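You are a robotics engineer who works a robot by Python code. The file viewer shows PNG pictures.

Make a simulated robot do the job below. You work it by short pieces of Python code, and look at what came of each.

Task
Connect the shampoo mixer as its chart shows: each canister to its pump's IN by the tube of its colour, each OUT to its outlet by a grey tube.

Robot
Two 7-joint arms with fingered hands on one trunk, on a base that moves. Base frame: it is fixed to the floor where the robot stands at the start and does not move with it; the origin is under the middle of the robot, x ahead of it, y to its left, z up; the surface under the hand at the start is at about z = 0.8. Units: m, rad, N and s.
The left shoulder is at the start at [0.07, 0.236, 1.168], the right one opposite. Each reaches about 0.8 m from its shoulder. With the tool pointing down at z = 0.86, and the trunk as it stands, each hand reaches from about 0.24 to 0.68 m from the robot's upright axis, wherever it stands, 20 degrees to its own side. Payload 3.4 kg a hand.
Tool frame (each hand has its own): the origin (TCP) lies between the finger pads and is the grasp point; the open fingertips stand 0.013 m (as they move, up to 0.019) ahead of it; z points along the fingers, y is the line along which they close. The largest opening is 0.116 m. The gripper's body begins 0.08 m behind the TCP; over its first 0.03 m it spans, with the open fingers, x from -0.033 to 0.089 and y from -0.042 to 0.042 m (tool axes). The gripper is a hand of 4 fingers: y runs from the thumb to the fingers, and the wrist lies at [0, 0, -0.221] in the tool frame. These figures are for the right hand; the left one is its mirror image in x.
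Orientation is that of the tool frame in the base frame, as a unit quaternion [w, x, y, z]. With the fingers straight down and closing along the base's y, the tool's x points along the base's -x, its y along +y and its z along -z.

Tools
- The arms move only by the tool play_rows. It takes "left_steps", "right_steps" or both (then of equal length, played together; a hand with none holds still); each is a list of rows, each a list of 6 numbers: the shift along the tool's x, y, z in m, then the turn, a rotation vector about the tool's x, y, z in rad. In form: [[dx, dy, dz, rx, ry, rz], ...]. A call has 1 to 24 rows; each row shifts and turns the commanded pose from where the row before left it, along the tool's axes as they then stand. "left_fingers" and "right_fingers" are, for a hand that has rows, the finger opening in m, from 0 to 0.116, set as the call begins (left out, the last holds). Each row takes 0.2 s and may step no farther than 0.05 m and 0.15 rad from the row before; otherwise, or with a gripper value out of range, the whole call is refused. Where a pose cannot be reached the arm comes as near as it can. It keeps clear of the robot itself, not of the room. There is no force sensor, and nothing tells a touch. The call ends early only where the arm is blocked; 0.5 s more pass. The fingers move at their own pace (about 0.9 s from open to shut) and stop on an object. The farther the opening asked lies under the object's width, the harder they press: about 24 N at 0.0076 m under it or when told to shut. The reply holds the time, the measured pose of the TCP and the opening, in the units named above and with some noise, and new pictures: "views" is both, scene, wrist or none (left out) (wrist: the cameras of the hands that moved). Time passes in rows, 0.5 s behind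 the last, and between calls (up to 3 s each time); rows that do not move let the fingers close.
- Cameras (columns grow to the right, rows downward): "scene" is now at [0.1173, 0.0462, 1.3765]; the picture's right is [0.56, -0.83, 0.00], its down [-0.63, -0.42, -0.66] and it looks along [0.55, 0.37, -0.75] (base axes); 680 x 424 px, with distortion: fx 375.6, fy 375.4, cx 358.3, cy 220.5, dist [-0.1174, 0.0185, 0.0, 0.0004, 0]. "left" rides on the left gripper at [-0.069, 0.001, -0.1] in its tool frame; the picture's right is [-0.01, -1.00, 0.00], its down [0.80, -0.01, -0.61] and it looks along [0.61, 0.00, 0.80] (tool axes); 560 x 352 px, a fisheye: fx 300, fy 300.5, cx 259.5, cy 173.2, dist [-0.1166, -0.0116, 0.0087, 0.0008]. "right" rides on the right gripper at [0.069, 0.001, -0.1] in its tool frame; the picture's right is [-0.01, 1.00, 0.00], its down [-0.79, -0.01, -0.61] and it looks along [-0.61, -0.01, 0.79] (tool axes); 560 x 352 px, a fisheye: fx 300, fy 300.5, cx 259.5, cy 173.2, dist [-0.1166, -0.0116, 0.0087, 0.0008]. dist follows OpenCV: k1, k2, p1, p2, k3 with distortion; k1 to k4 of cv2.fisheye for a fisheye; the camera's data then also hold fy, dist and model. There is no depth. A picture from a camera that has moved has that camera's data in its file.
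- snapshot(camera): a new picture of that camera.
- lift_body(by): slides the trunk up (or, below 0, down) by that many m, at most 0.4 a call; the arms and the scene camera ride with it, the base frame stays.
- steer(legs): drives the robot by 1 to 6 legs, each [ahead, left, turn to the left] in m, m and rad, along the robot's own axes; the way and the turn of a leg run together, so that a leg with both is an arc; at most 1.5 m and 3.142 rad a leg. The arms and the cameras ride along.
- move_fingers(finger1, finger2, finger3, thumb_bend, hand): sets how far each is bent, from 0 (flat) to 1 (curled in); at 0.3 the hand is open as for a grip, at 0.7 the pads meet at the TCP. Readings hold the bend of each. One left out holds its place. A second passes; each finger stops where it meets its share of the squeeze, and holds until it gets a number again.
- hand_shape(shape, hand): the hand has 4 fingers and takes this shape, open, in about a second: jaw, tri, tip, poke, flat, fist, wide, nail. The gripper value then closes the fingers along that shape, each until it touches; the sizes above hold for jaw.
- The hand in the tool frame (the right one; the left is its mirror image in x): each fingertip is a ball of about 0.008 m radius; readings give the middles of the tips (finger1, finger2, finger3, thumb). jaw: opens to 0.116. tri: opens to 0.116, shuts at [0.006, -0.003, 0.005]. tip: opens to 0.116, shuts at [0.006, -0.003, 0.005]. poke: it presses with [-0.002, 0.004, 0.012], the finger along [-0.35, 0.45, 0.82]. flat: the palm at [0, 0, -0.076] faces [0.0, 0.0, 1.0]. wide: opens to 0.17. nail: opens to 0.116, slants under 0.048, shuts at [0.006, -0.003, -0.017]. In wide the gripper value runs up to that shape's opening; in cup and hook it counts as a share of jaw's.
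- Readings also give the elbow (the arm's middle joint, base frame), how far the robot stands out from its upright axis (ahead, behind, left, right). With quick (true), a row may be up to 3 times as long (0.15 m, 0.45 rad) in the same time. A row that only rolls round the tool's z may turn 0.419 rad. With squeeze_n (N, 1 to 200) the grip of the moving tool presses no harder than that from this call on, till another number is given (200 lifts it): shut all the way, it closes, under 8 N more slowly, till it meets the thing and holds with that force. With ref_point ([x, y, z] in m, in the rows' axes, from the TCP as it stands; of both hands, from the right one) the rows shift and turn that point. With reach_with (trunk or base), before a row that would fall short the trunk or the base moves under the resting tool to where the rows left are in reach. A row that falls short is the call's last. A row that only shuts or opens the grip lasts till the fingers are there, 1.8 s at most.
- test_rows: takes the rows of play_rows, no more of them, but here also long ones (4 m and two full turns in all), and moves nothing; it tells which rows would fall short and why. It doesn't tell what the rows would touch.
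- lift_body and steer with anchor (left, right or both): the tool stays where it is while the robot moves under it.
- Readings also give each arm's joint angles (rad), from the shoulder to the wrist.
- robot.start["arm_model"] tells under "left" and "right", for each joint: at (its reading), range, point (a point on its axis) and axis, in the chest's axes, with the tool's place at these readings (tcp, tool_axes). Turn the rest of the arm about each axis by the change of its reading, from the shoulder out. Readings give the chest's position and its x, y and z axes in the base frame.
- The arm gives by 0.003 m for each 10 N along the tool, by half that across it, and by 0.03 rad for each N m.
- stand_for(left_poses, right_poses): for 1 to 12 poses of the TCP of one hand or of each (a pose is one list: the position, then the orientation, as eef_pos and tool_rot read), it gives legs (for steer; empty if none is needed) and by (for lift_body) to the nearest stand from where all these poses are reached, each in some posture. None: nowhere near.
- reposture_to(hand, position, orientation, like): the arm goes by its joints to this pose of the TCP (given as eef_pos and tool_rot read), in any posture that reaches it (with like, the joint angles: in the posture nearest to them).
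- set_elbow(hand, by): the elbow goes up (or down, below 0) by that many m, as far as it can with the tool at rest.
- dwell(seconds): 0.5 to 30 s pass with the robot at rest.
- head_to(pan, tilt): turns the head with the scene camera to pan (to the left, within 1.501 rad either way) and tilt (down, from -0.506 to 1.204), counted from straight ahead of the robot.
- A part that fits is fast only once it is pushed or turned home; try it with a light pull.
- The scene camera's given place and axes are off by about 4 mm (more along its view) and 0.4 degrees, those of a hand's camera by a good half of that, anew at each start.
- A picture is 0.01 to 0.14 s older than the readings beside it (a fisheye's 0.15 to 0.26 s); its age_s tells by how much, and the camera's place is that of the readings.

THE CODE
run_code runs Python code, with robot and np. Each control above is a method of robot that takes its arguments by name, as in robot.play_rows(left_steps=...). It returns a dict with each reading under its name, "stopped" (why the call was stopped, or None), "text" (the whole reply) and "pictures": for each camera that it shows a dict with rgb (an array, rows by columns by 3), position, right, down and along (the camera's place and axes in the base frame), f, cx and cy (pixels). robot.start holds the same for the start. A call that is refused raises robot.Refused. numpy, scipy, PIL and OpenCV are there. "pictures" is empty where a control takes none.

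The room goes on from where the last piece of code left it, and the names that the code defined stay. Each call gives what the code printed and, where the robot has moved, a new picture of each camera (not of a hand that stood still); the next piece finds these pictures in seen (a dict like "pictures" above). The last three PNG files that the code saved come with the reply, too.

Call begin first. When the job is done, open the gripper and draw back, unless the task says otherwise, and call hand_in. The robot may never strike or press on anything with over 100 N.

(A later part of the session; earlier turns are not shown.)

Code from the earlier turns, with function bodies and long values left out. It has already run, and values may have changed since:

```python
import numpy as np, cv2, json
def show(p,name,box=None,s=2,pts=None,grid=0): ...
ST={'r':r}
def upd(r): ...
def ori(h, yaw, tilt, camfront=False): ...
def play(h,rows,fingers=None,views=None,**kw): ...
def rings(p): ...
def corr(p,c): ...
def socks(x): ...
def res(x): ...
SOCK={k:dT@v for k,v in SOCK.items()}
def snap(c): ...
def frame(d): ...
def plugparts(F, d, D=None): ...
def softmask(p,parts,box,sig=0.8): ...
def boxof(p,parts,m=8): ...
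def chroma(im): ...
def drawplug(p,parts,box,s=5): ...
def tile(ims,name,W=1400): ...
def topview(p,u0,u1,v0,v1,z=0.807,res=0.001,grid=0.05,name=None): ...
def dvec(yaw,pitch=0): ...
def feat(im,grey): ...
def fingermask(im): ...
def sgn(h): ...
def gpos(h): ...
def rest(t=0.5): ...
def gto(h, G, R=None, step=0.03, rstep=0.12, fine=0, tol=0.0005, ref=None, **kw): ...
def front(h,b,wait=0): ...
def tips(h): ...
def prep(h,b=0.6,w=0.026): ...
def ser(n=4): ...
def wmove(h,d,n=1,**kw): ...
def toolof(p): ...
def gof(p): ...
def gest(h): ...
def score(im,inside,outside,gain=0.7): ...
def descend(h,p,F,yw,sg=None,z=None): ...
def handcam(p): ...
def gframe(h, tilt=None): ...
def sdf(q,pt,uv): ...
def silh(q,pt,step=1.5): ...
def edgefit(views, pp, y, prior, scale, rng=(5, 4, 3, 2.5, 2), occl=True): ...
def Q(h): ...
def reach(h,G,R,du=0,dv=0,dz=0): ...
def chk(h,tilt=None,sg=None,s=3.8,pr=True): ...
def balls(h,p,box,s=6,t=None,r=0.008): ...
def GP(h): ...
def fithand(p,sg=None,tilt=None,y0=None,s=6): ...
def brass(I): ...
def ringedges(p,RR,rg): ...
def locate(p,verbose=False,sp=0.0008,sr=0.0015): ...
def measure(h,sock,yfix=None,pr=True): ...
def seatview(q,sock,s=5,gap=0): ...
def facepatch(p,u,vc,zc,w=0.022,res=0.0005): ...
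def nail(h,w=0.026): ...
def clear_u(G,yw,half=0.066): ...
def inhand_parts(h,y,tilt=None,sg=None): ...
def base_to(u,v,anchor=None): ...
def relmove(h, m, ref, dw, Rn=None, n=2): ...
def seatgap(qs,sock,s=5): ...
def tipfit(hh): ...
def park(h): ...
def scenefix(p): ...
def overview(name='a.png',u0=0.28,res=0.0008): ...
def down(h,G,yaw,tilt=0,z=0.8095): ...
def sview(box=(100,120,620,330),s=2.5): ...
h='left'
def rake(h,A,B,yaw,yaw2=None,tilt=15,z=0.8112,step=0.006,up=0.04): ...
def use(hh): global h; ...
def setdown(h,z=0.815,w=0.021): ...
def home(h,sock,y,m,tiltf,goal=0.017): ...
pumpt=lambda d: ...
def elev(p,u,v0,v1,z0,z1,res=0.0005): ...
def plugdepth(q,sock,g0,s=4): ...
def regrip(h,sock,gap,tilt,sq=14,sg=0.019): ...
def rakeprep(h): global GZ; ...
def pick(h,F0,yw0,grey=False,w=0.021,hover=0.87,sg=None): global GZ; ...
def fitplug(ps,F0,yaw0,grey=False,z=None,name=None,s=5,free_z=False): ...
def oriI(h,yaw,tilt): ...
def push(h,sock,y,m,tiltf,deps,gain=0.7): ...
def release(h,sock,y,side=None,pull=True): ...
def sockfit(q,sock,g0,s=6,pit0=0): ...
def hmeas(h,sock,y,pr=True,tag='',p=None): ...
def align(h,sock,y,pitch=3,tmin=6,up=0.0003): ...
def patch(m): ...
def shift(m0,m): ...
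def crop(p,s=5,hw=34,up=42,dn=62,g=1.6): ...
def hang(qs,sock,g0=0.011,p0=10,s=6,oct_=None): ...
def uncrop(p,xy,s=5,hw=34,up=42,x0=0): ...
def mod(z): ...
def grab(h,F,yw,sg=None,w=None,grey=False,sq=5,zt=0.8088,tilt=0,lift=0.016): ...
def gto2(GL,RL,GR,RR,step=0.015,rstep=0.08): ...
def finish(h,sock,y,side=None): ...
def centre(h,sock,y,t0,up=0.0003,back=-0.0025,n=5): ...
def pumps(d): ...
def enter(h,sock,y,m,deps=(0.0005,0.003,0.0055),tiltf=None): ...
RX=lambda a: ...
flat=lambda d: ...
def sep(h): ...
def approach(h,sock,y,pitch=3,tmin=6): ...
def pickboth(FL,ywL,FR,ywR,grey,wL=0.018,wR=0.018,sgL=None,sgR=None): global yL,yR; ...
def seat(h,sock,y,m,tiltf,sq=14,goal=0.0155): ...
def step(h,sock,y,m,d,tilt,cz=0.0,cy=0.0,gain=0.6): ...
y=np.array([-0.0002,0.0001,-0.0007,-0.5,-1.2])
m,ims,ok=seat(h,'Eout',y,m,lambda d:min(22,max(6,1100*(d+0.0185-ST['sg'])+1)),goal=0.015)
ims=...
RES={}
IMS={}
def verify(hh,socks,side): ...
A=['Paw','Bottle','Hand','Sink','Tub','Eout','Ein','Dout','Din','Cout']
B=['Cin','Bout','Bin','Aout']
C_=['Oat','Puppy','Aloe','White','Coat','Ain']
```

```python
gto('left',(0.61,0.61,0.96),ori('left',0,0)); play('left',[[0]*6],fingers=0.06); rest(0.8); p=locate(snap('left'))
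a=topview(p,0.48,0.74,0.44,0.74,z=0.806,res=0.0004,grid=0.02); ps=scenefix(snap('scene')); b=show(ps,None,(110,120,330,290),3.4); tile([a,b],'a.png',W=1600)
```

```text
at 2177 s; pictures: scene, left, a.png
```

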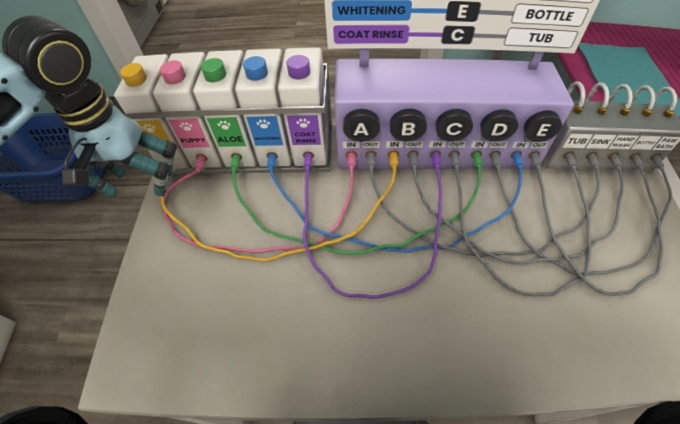

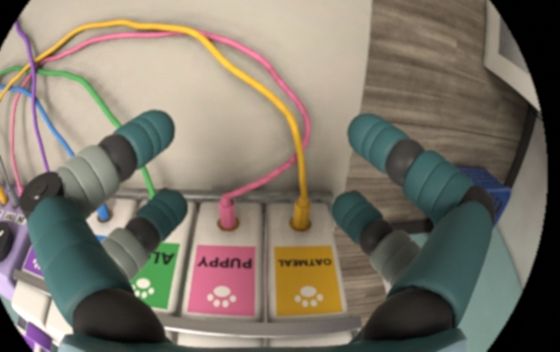

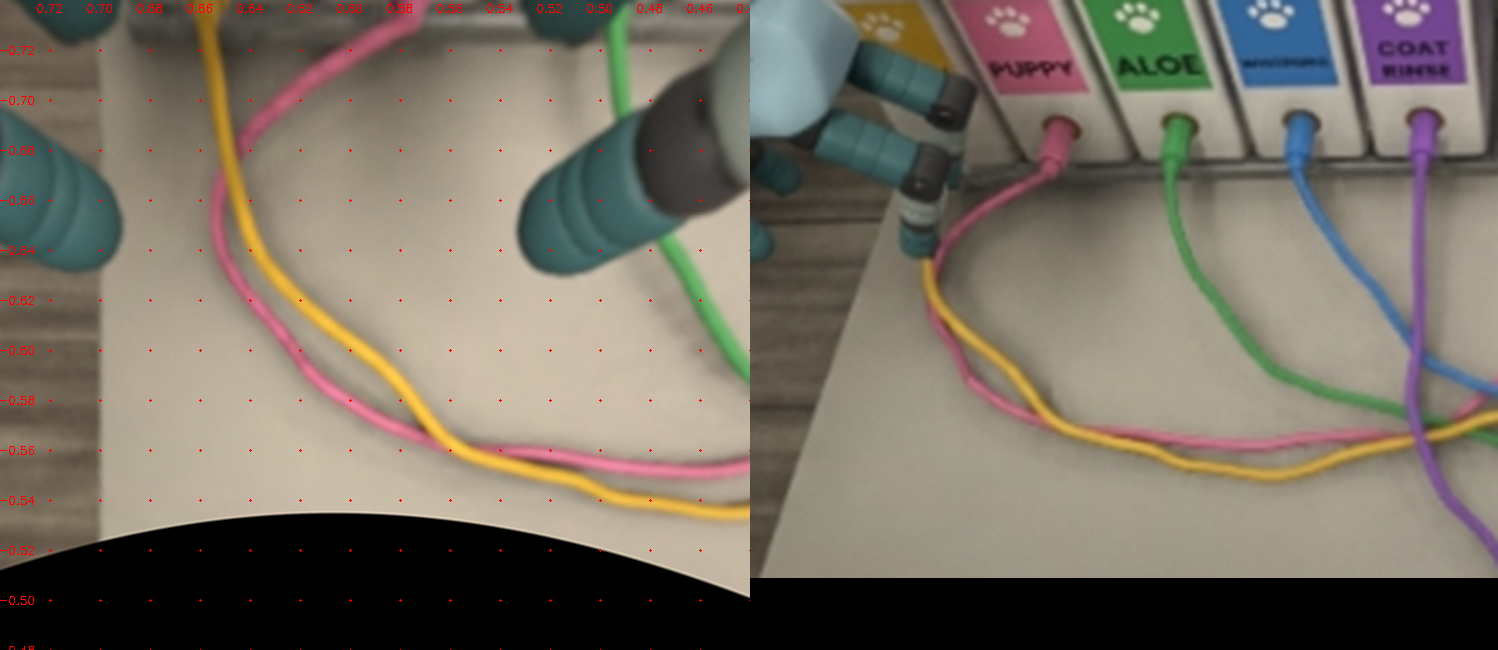

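```python
park('left'); base_to(0.03,0.17); rest()
upd(robot.hand_shape(shape='jaw',hand='left')); upd(robot.hand_shape(shape='jaw',hand='right'))
upd(robot.play_rows(left_steps=[[0]*6],right_steps=[[0]*6],left_fingers=0.116,right_fingers=0.116)); rest(2.0)
upd(robot.head_to(pan=0.0,tilt=0.62)); rest(); p=snap('scene'); show(p,'b.png',(60,20,660,400),2.2)
a=overview(u0=0.40,res=0.0008)
print(gpos('left'),gpos('right'),ST['r']['left_gripper_width'],ST['r']['right_gripper_width'])
```

```text
base [0.0287 0.1692 1.1686] -0.006
[0.3624 0.5974 1.0998] [ 0.3595 -0.2598  1.1022] 0.1158 0.1161
at 2192 s; pictures: scene, right, left, b.png, a.png
```

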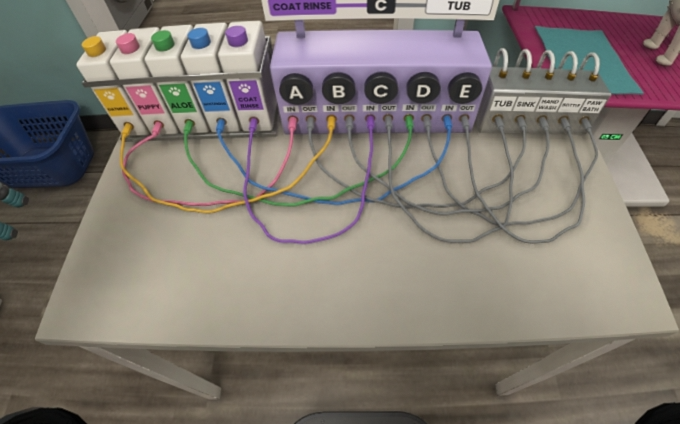

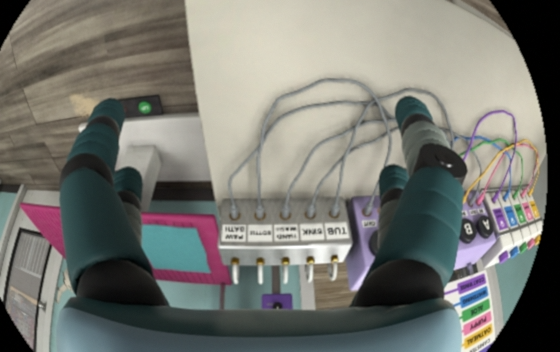

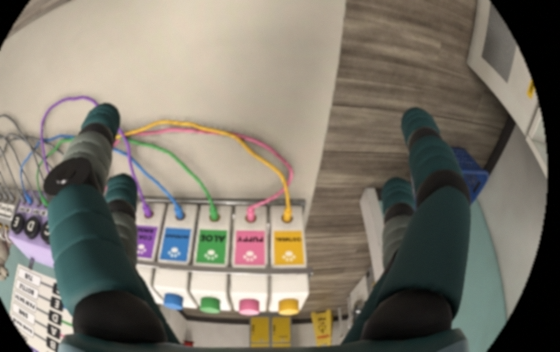

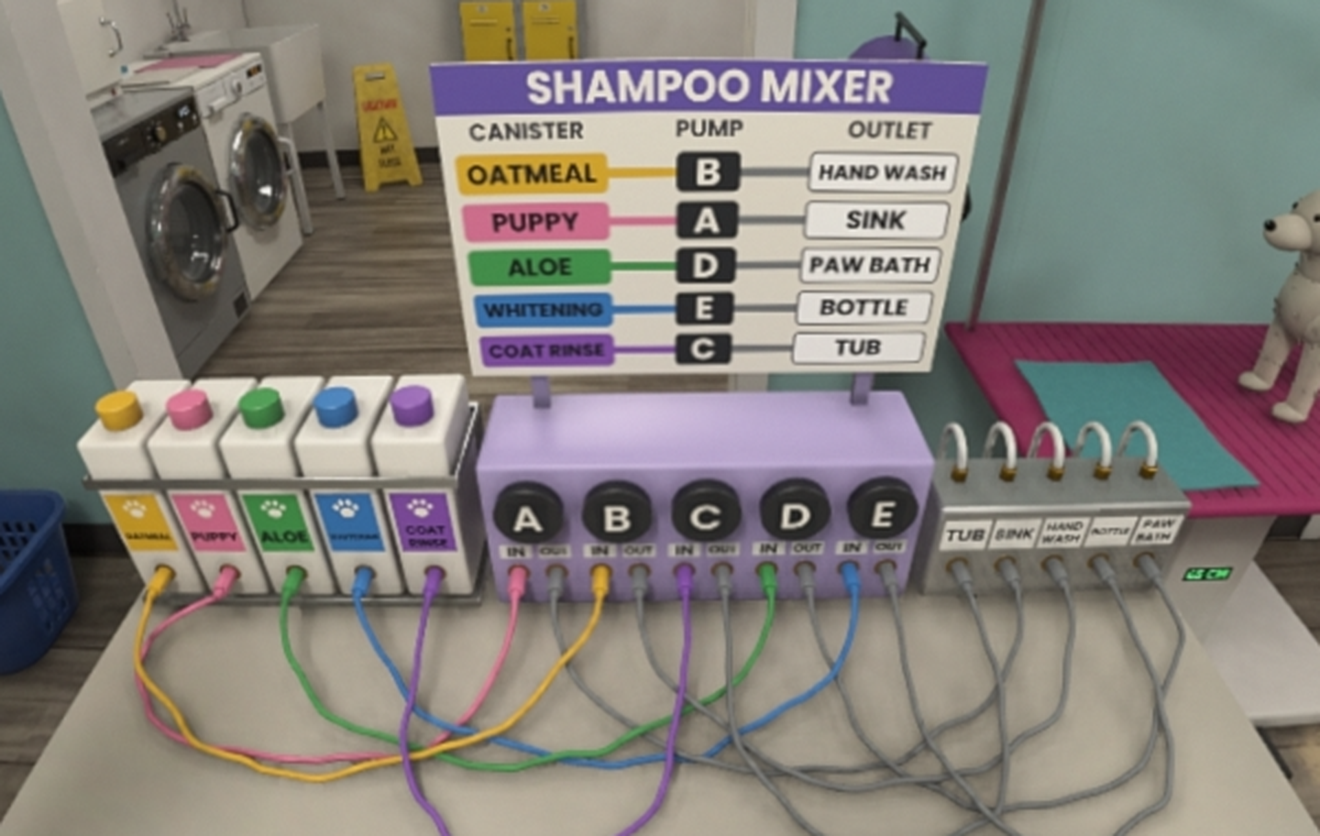

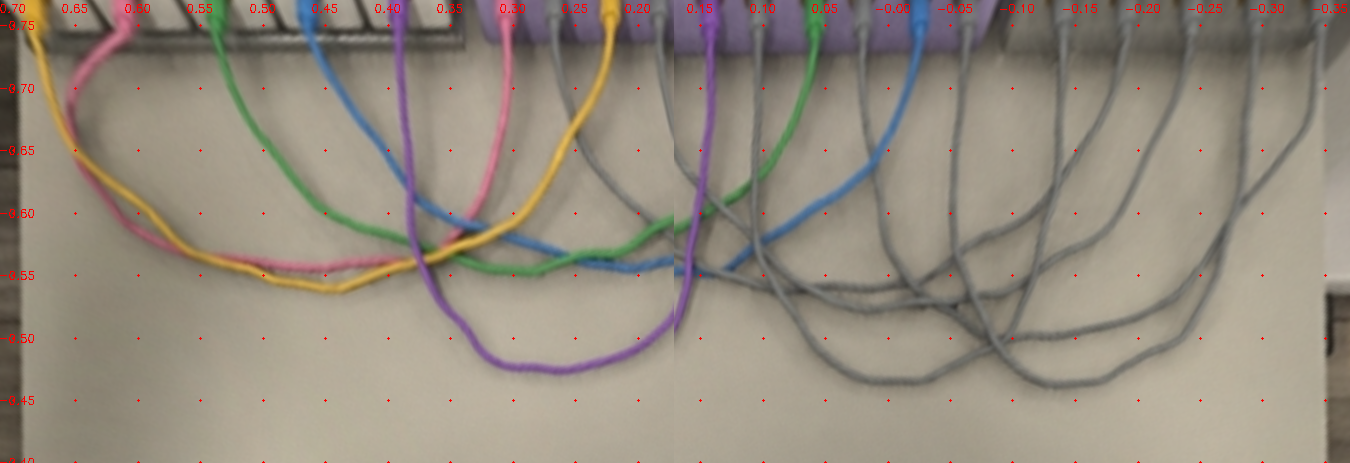

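Request:
hand_in()

```text
Handed in.
```

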